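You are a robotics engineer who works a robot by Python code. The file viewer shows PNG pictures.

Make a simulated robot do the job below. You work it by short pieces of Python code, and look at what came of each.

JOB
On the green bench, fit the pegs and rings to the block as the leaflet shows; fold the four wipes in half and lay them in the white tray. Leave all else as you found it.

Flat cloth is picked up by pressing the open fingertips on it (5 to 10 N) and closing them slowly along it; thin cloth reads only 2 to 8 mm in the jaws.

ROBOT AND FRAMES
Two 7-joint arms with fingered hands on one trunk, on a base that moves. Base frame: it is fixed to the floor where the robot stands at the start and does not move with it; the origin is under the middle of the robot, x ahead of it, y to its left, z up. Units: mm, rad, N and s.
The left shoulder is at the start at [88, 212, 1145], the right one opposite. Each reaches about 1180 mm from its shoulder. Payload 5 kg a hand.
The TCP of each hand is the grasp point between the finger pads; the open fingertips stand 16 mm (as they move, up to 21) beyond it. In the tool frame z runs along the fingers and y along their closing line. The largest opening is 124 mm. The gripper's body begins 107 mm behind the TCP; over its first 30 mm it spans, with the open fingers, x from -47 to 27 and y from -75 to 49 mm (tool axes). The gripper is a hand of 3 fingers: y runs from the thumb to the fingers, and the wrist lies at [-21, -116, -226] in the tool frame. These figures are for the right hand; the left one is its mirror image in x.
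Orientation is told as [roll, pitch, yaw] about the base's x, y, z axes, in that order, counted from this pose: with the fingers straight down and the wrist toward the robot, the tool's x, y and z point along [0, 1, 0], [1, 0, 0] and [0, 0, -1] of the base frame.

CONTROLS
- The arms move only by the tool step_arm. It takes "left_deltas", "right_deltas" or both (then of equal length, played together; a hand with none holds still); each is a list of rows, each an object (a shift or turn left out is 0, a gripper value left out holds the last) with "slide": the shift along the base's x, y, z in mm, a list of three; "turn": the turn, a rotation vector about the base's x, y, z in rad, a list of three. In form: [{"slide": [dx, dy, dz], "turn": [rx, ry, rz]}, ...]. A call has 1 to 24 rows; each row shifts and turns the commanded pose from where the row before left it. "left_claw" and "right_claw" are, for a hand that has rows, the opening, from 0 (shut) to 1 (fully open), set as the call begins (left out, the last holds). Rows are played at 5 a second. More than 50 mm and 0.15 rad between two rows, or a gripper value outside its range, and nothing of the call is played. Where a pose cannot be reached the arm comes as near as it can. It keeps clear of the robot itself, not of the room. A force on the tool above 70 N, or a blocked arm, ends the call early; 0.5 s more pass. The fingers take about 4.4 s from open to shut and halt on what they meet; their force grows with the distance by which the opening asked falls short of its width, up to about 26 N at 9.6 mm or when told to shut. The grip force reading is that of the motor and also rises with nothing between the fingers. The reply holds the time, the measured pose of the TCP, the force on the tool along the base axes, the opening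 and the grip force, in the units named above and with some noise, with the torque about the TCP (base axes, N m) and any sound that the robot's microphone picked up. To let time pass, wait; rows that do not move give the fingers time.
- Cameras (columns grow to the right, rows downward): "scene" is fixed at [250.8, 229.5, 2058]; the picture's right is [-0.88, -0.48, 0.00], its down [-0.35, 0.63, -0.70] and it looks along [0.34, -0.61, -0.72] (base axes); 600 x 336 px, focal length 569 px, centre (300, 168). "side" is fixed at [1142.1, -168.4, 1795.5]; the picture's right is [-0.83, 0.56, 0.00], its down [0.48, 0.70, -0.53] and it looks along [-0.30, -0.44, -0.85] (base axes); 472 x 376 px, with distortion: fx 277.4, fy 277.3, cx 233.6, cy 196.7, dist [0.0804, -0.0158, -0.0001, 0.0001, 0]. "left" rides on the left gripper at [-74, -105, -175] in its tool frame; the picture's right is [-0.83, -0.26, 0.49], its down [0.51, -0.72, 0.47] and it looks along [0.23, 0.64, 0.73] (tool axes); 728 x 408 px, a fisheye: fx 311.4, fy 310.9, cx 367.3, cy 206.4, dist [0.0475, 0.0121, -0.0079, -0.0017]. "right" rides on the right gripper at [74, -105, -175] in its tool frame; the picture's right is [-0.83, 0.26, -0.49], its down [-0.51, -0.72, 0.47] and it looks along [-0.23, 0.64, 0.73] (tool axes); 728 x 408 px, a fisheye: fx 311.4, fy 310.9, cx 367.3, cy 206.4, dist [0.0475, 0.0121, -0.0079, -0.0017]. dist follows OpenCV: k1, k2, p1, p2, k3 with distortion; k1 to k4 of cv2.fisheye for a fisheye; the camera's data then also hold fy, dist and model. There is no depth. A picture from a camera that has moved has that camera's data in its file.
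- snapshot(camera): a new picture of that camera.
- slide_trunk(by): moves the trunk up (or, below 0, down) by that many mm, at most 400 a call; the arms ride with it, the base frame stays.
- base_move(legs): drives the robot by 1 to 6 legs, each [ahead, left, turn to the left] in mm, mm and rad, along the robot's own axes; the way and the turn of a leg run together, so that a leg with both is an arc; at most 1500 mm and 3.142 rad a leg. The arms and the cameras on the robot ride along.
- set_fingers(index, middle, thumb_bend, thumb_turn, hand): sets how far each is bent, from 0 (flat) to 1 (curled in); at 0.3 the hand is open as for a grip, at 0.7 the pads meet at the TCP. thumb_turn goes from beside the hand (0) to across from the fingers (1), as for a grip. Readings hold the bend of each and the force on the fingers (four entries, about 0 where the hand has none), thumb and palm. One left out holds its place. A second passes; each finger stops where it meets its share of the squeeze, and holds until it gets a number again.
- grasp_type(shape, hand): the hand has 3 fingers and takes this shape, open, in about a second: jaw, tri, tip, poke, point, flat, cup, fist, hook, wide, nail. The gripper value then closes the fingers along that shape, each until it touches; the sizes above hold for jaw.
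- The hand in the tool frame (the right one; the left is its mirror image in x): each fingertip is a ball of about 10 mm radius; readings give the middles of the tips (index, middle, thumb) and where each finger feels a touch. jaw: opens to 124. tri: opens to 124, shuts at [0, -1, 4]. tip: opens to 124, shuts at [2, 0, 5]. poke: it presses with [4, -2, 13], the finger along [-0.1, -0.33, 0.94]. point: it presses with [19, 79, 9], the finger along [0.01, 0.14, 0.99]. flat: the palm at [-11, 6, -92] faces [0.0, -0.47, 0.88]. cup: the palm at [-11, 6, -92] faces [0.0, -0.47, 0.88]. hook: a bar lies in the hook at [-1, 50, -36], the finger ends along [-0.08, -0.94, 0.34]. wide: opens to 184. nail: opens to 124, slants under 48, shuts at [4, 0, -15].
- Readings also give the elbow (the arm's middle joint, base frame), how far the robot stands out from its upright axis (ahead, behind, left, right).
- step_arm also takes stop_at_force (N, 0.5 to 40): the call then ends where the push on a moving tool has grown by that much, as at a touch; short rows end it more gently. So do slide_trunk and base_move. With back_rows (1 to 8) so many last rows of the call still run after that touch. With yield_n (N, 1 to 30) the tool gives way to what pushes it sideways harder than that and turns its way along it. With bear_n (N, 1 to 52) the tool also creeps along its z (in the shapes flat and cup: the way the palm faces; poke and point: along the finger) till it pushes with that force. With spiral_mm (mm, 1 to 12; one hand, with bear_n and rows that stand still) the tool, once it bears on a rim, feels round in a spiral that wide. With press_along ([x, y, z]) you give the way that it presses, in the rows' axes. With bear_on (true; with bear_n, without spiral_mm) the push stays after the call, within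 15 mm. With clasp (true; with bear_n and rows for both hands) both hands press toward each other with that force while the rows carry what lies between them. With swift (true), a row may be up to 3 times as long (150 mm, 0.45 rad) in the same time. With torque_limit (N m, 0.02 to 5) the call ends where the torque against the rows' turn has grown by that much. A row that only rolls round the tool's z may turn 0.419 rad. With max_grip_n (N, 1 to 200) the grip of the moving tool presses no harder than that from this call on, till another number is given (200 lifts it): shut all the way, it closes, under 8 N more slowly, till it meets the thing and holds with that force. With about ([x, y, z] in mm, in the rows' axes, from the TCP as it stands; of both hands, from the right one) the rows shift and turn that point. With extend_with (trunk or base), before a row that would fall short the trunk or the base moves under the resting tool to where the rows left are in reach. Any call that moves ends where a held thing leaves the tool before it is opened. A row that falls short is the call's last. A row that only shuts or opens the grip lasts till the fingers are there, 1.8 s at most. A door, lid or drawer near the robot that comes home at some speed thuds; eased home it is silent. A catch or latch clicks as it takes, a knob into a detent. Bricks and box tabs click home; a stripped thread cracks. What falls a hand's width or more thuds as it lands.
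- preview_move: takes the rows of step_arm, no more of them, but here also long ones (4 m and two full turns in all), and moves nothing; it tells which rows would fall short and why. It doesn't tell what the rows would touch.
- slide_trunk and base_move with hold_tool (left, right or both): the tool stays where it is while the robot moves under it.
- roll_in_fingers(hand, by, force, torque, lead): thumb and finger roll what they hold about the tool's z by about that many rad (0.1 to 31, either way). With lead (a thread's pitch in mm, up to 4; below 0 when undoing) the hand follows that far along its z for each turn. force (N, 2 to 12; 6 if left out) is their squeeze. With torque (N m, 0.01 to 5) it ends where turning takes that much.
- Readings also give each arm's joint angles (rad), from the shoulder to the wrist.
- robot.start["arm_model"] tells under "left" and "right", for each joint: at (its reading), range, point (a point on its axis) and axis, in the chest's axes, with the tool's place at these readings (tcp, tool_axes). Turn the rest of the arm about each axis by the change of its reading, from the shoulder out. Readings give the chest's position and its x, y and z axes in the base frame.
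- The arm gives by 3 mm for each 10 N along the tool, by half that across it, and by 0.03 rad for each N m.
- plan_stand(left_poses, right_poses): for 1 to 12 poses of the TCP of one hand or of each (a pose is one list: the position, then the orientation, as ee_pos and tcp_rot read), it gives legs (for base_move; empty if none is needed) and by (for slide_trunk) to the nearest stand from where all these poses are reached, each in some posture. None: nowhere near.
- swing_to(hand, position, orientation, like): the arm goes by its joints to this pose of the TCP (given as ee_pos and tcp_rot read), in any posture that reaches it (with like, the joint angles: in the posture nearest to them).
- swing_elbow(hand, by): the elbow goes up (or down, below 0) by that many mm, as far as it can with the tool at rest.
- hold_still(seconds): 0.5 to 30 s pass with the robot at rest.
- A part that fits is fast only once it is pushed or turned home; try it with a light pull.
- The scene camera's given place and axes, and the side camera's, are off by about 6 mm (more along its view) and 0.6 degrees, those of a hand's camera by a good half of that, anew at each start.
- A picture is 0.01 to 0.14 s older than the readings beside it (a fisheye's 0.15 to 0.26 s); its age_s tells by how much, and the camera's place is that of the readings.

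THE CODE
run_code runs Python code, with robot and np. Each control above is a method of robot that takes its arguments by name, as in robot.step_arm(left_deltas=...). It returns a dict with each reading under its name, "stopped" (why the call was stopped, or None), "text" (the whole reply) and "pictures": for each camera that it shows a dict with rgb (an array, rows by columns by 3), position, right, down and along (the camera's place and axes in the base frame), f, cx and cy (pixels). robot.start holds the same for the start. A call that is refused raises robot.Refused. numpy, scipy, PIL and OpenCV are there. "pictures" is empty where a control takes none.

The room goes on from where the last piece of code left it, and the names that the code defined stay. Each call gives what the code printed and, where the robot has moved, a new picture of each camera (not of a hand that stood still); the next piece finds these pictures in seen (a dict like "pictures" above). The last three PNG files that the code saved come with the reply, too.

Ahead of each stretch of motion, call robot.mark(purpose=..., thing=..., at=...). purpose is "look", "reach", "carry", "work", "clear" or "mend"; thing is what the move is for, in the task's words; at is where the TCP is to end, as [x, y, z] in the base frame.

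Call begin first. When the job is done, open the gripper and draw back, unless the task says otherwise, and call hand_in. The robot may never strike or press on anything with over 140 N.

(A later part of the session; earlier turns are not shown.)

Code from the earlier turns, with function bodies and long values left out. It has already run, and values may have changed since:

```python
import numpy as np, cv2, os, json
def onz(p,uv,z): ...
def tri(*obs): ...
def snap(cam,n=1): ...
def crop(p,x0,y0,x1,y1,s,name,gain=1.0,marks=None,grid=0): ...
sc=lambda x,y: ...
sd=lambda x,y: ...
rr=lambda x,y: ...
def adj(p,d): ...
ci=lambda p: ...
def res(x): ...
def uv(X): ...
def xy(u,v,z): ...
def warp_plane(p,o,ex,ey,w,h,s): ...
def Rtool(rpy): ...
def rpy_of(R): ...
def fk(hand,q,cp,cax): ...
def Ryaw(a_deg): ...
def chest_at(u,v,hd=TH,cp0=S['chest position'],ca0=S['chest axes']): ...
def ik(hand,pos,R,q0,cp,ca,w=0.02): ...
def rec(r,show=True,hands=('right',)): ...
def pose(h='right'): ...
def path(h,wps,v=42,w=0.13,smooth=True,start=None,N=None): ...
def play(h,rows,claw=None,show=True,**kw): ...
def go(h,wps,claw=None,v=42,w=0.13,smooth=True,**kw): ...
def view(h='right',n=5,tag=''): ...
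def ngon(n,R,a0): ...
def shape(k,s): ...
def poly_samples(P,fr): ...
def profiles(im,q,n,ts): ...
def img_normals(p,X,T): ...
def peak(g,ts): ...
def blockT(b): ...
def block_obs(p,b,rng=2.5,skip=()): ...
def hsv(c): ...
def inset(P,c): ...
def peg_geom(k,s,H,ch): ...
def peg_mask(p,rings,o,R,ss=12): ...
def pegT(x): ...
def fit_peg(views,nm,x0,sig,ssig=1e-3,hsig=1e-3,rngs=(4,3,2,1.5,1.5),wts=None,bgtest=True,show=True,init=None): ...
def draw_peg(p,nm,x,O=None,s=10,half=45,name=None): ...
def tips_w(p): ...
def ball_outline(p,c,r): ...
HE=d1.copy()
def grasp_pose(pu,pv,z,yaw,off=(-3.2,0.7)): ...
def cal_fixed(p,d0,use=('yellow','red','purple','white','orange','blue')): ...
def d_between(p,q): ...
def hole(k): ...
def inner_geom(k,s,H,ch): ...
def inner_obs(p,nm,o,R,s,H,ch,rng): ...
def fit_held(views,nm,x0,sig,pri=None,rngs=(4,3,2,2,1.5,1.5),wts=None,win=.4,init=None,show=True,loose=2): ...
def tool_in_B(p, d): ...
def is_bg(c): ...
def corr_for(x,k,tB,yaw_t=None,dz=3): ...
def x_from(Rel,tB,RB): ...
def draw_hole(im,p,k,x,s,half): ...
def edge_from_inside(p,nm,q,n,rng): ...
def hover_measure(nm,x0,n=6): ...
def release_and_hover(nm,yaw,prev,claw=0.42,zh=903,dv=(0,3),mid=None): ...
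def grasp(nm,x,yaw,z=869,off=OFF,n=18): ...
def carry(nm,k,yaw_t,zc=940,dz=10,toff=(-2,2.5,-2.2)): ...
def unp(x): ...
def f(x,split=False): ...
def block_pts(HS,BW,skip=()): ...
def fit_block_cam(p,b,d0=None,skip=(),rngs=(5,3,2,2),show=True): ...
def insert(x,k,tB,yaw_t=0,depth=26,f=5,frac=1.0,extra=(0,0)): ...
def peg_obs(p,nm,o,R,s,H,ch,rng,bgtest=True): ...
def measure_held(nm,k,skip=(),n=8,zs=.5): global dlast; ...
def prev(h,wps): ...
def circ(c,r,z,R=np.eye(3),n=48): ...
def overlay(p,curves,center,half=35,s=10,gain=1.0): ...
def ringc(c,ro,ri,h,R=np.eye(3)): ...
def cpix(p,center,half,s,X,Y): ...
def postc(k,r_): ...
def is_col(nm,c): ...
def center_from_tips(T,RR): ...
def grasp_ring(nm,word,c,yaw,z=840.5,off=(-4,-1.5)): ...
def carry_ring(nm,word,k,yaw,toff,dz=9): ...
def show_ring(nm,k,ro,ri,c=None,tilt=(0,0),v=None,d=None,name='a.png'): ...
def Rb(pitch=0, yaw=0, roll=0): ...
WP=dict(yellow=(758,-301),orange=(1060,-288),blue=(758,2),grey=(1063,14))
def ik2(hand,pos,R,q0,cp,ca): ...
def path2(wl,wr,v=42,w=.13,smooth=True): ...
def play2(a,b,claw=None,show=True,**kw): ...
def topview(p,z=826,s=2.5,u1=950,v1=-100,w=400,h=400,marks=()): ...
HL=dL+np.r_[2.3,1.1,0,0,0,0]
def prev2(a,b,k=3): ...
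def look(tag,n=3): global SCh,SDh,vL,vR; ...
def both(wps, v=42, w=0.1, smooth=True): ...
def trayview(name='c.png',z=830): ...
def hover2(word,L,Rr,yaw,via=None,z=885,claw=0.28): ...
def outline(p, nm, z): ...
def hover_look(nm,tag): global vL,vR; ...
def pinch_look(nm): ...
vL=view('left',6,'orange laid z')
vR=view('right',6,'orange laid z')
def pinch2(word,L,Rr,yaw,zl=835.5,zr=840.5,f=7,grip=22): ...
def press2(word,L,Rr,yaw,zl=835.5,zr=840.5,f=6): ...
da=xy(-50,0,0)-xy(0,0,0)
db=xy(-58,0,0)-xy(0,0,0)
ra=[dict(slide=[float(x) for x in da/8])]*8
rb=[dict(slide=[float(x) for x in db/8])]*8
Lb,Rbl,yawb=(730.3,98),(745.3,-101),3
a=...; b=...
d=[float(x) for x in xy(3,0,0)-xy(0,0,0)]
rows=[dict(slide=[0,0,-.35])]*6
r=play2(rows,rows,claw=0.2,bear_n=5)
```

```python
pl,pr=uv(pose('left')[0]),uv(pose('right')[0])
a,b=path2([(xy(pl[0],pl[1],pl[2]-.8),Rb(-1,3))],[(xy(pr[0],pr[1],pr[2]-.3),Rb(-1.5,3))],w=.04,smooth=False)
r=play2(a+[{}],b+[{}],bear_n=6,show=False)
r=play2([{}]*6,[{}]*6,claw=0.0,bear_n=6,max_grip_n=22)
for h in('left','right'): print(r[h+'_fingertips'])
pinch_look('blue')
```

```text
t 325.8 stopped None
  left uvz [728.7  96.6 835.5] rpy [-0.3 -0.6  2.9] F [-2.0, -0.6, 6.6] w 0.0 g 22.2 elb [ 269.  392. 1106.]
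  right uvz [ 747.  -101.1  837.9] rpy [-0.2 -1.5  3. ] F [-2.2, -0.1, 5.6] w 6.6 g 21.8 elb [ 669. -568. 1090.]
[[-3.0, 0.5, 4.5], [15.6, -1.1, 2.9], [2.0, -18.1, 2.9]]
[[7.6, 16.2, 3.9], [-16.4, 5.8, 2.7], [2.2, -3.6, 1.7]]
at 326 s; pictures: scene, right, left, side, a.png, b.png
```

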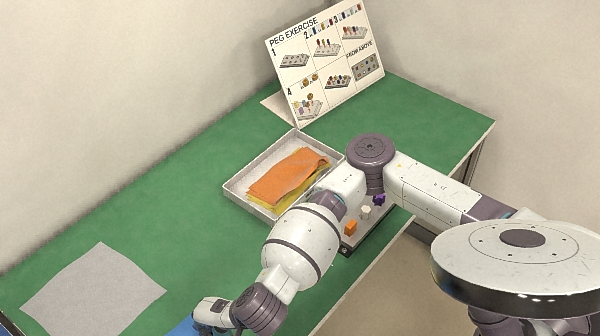

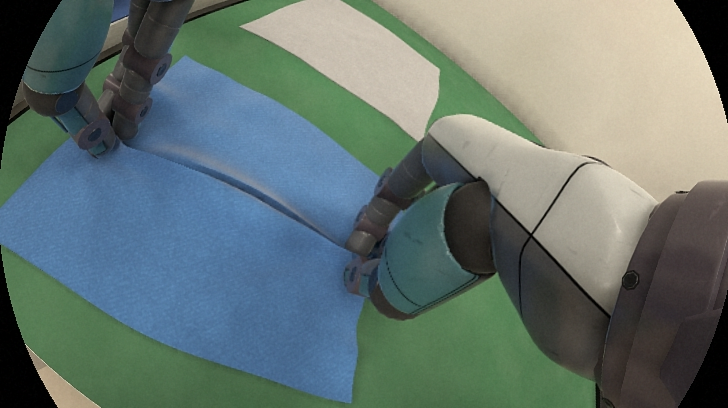

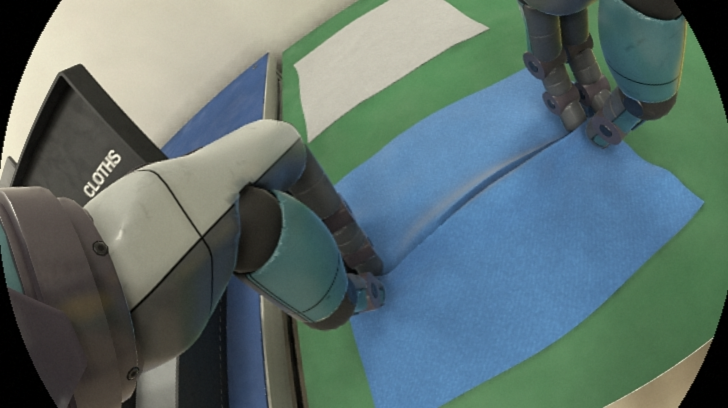

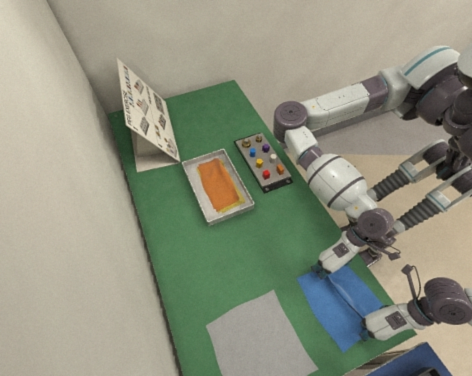

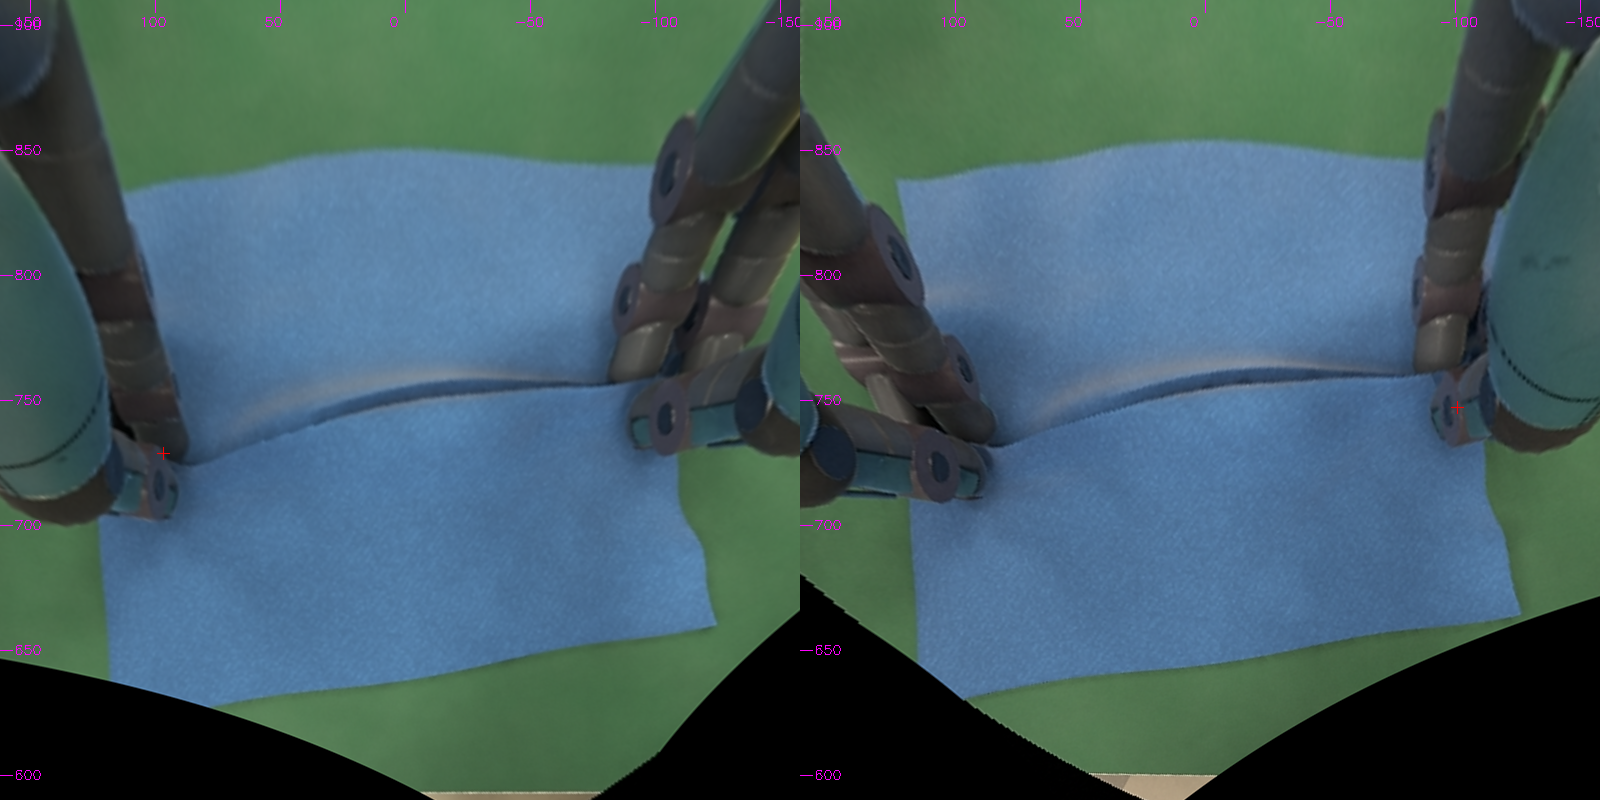

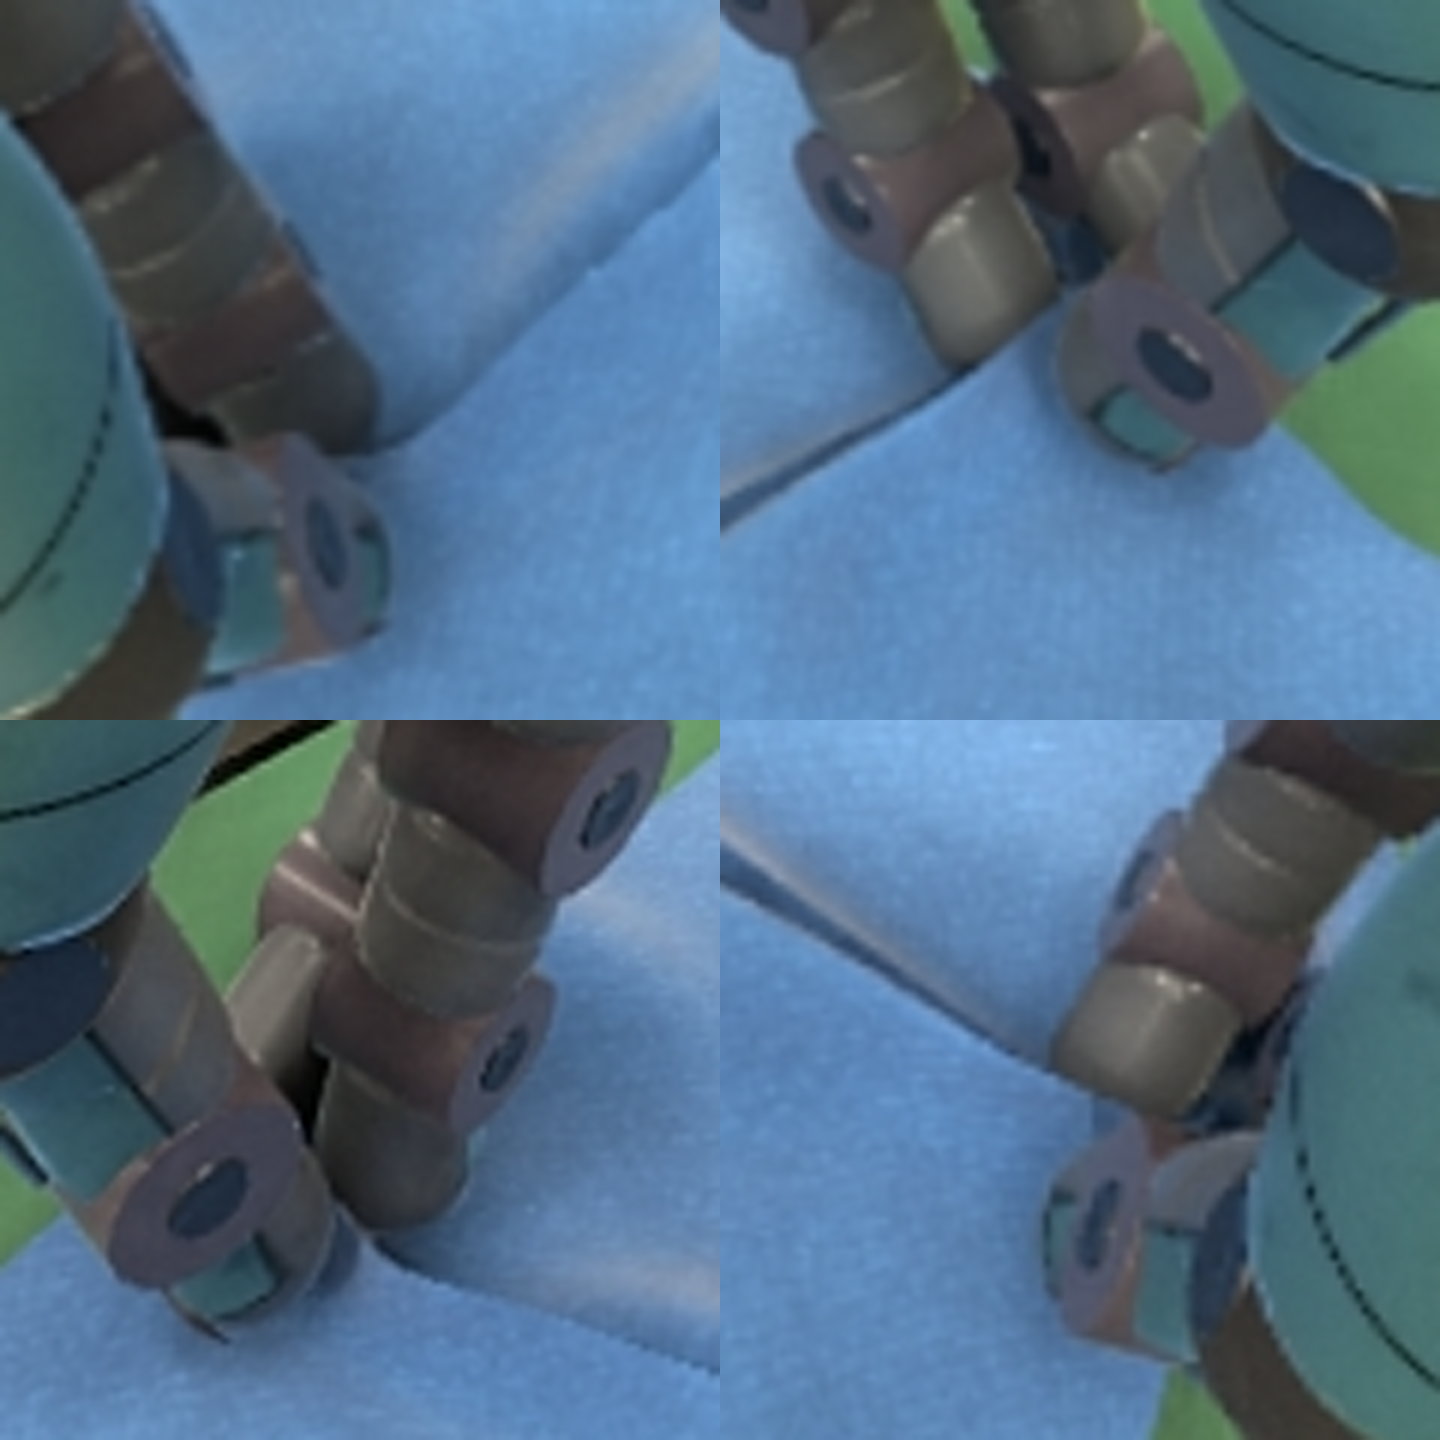

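```python
robot.mark(purpose='carry',thing='blue wipe',at=list(xy(747,-101,1000)))
rows=[dict(slide=[0,0,z]) for z in (2,2,1,0)]
r=play2(rows,rows,claw=0.0)
for h in('left','right'): print(r[h+'_fingertips'])
if not r['stopped']:
    rows=[dict(slide=[0,0,z]) for z in (4,6,8,10,10,8)]
    r=play2(rows,rows)
    for h in('left','right'): print(r[h+'_fingertips'])
pinch_look('blue')
```

```text
t 326.9 stopped None
  left uvz [729.5  97.5 837.6] rpy [-0.2 -0.7  2.9] F [-0.1, -0.6, 1.2] w 0.0 g 21.8 elb [ 268.  392. 1107.]
  right uvz [ 747.  -100.7  840.2] rpy [-0.2 -1.4  2.9] F [-0.3, 0.1, 0.2] w 5.4 g 21.7 elb [ 669. -568. 1091.]
[[-4.5, 2.5, 4.2], [15.6, -1.1, 2.9], [1.5, -16.9, 3.7]]
[[7.6, 16.2, 3.9], [-15.2, 5.1, 4.0], [2.2, -3.6, 1.7]]
t 328.6 stopped None
  left uvz [729.5  97.9 883.5] rpy [-0.2 -0.7  2.9] F [0.1, -0.6, 0.9] w 0.0 g 21.6 elb [ 266.  393. 1115.]
  right uvz [ 747.1 -100.9  885.3] rpy [-0.2 -1.3  3. ] F [0.0, 0.3, 0.0] w 5.7 g 22.2 elb [ 671. -568. 1117.]
[[-4.5, 2.5, 4.2], [15.6, -1.1, 2.9], [1.5, -16.9, 3.7]]
[[7.6, 16.2, 3.9], [-15.2, 5.1, 4.0], [2.2, -3.6, 1.7]]
at 329 s; pictures: scene, right, left, side, a.png, b.png
```

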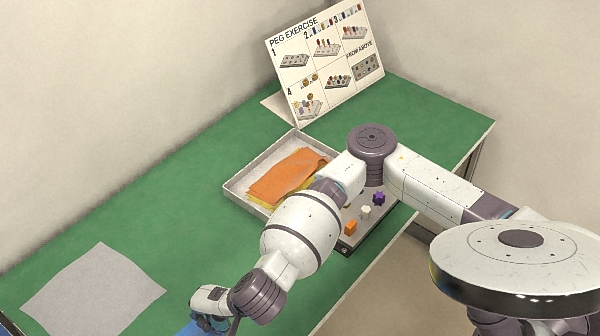

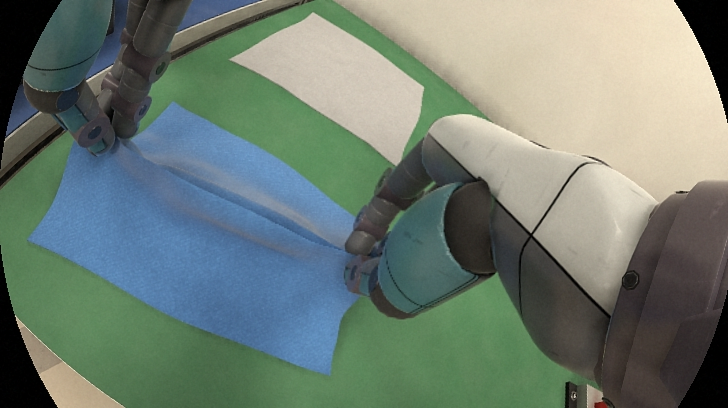

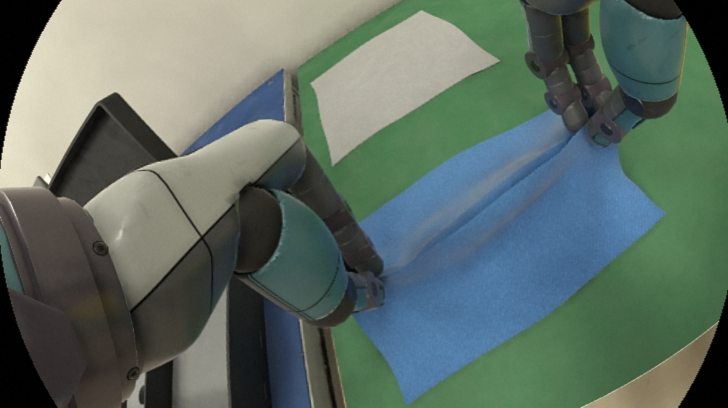

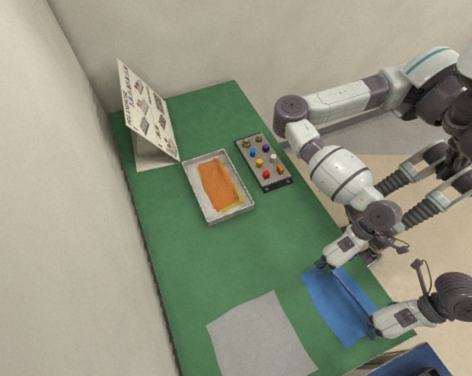

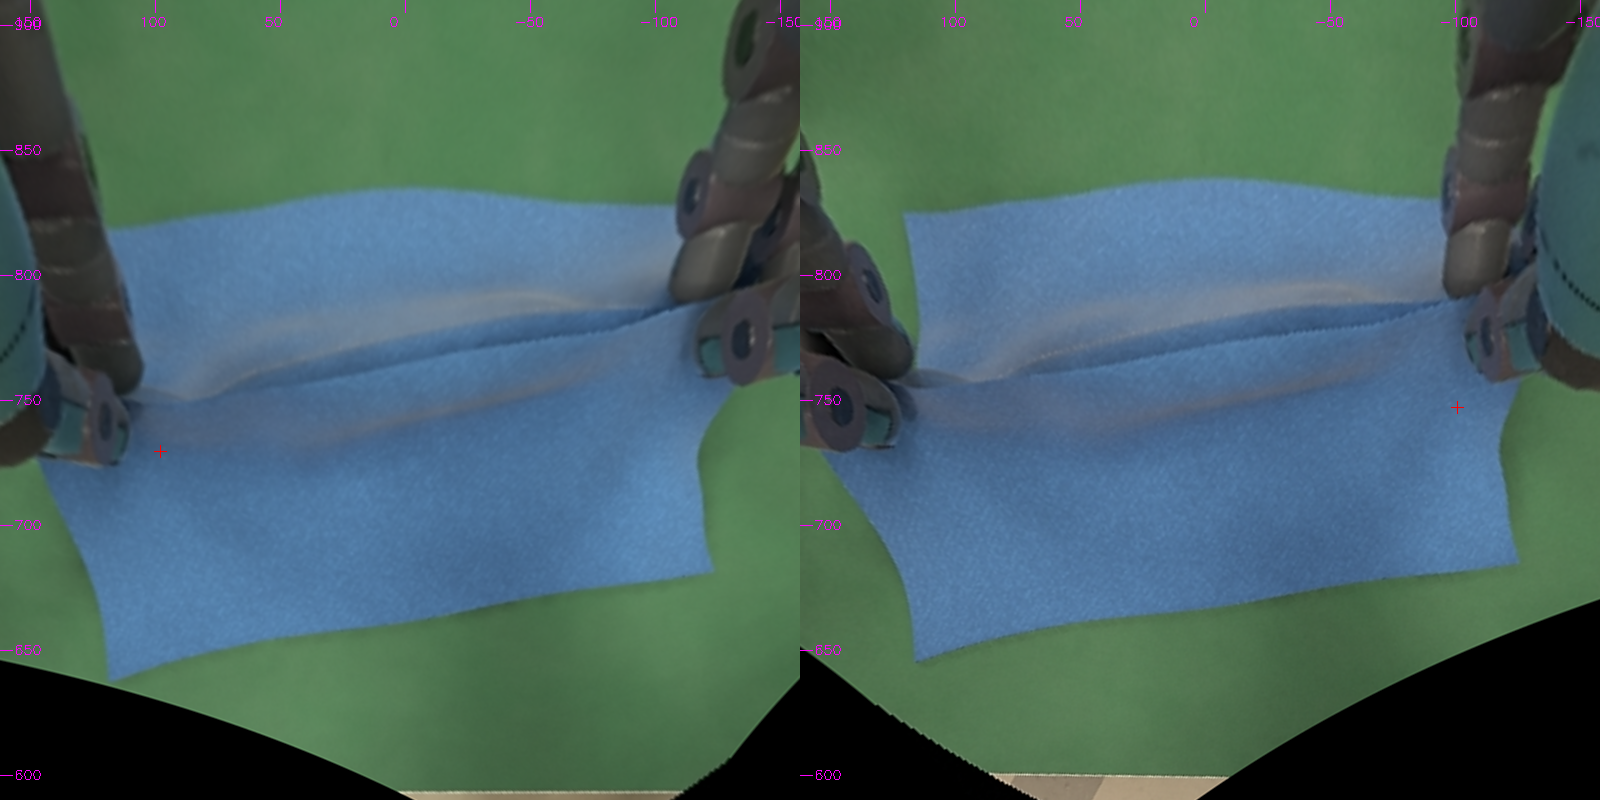

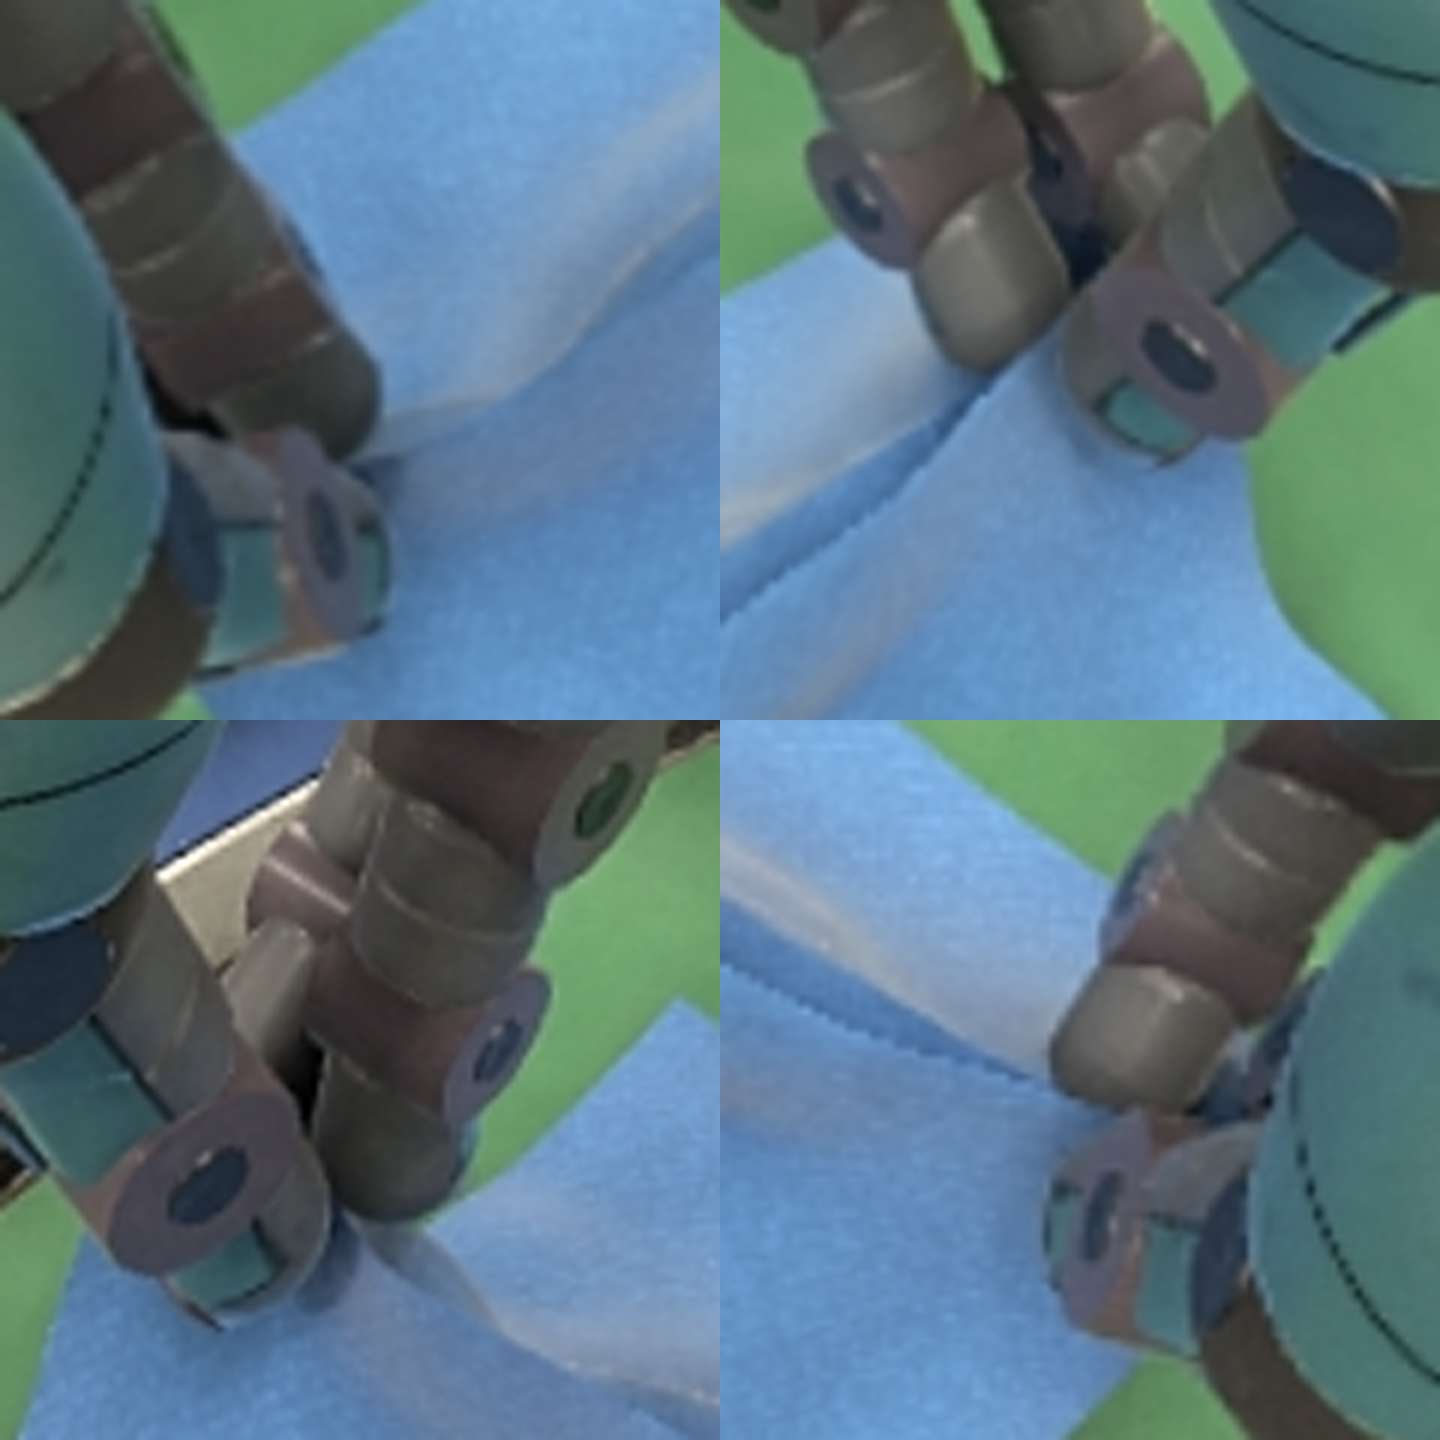

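```python
HOFF=np.array([6,101.5,-1.5])
pl,pr=uv(pose('left')[0]),uv(pose('right')[0])
def both_wp(wps):
    wl=[];wr=[]
    for w_ in wps:
        t=w_[5] if len(w_)>5 else 0; o=HOFF.copy(); o[1]=np.sqrt(o[1]**2-(t/2)**2); o[2]+=t/2
        wl.append((xy(*(np.array(w_[:3])+o)),Rb(w_[3]),w_[4])); wr.append((xy(*(np.array(w_[:3])-o)),Rb(w_[3]),w_[4]))
    return wl,wr
wl,wr=both_wp([(770,-110,1003,0,30,4),(845,-400,1006,0,40,8),(862,-540,1005,0,34,10),(866,-590,1003,0,18,10)])
wl=[(xy(pl[0],pl[1]+.7,975),Rb(0,3),20)]+wl; wr=[(xy(pr[0],pr[1]-.7,977),Rb(0,3),20)]+wr
a,b=path2(wl,wr); prev2(a,b)
robot.mark(purpose='carry',thing='blue wipe',at=list(xy(1006,-691,858)))
r=play2(a,b)
look('blue over tray',3)
```

```text
26 every row is in reach
left fingertips at the last pose, as now bent (base frame): [[764.0, -652.0, 1003.0], [765.0, -631.0, 1004.0], [747.0, -641.0, 1003.0]]
right fingertips at the last pose, as now bent (base frame): [[730.0, -838.0, 997.0], [715.0, -858.0, 996.0], [709.0, -840.0, 999.0]]
t 335.3 stopped None
  left uvz [ 872.4 -488.6 1006.7] rpy [ 0.3 -0.2 -0. ] F [-0.2, -1.1, 0.8] w 0.0 g 22.5 elb [ 675.  -48. 1116.]
  right uvz [ 860. -690. 1000.] rpy [ 0.1 -0.1  0.1] F [0.2, 1.1, -0.2] w 5.7 g 21.7 elb [ 377. -948. 1148.]
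at 340 s; pictures: scene, right, left, side, a.png, b.png
```

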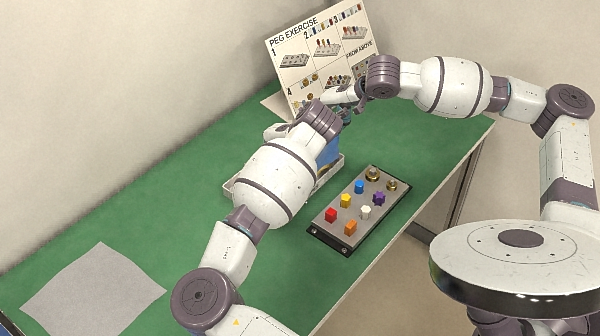

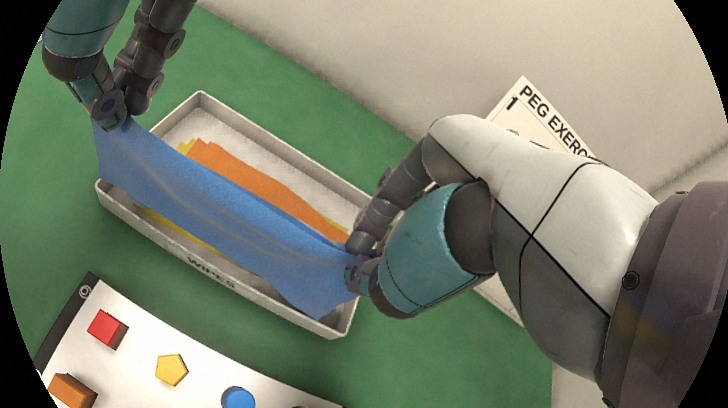

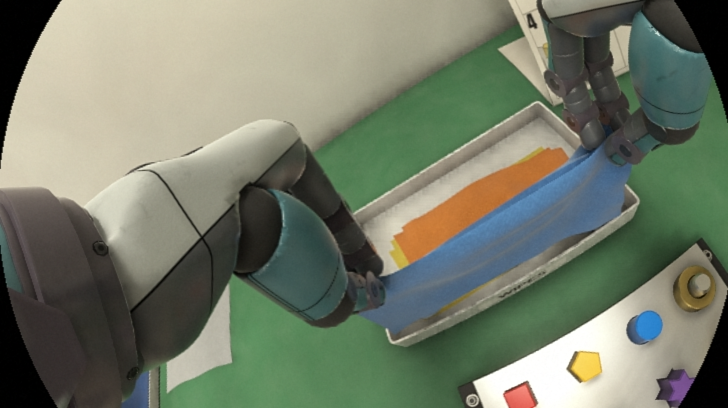

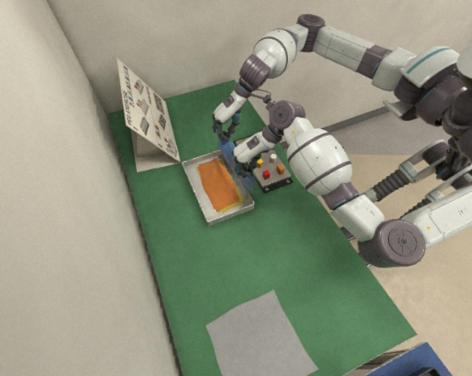

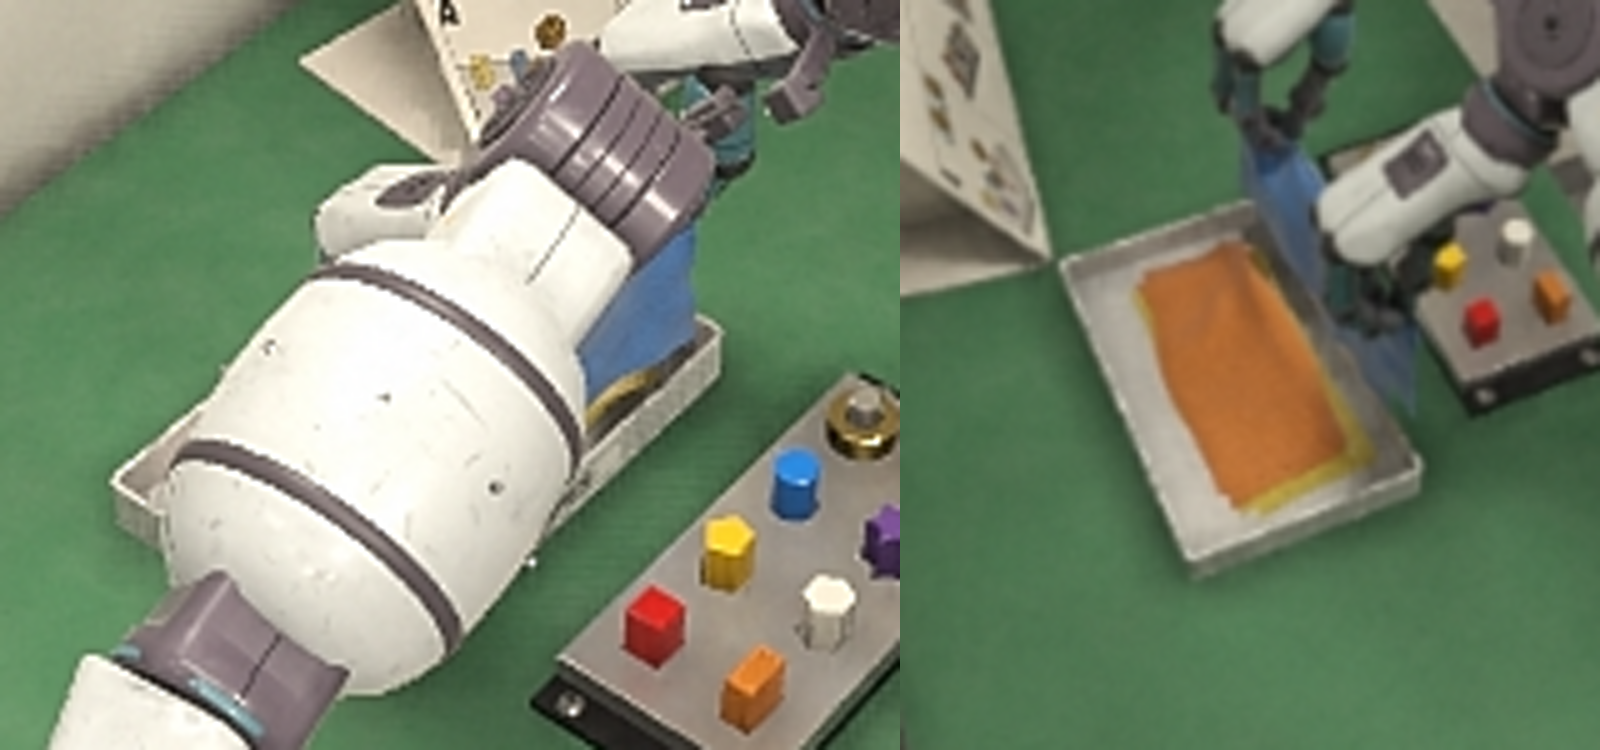

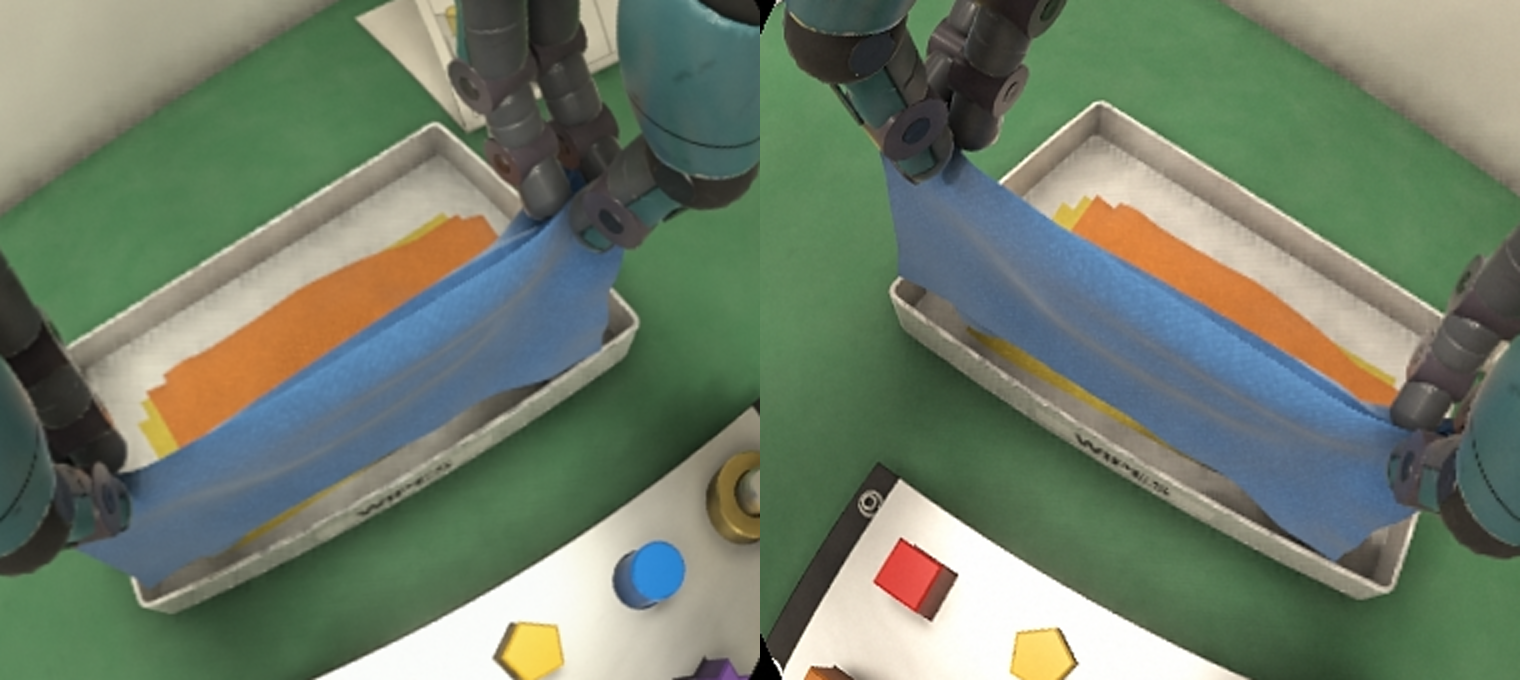

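```python
AL,AR=adj(vL,HL),adj(vR,HE)
for nm,l,r_ in [('near L',(395,333.5),(100.5,177.5)),('near R',(621,212.5),(319,320.5))]:
    X,e=tri((AL,l),(AR,r_)); print(nm,np.round(uv(X),1),e)
a,b=both([(893,-590,990,2,14,10),(928,-590,966,4,16,8),(963,-590,940,6,16,5),(990,-590,914,6,15,2),(1004,-590,890,6,13,0)])
prev2(a,b); r=play2(a,b)
look('blue laying',2); trayview()
```

```text
near L [ 854.9 -456.1  899.8] [2.1, 2.1]
near R [ 851.4 -706.1  882.2] [0.1, 0.1]
15 every row is in reach
left fingertips at the last pose, as now bent (base frame): [[899.0, -678.0, 884.0], [899.0, -658.0, 885.0], [881.0, -668.0, 886.0]]
right fingertips at the last pose, as now bent (base frame): [[865.0, -865.0, 887.0], [849.0, -886.0, 887.0], [844.0, -867.0, 891.0]]
t 343.2 stopped None
  left uvz [1009.9 -489.1  888.5] rpy [-0.2  6.2  0.2] F [-0.5, -2.0, 1.4] w 0.0 g 21.9 elb [ 670. -104. 1073.]
  right uvz [ 998.2 -691.7  891.6] rpy [0.1 6.  0.1] F [0.4, 1.4, 0.1] w 5.7 g 22.2 elb [ 496. -878. 1113.]
at 343 s; pictures: scene, right, left, side, a.png, b.png, c.png
```

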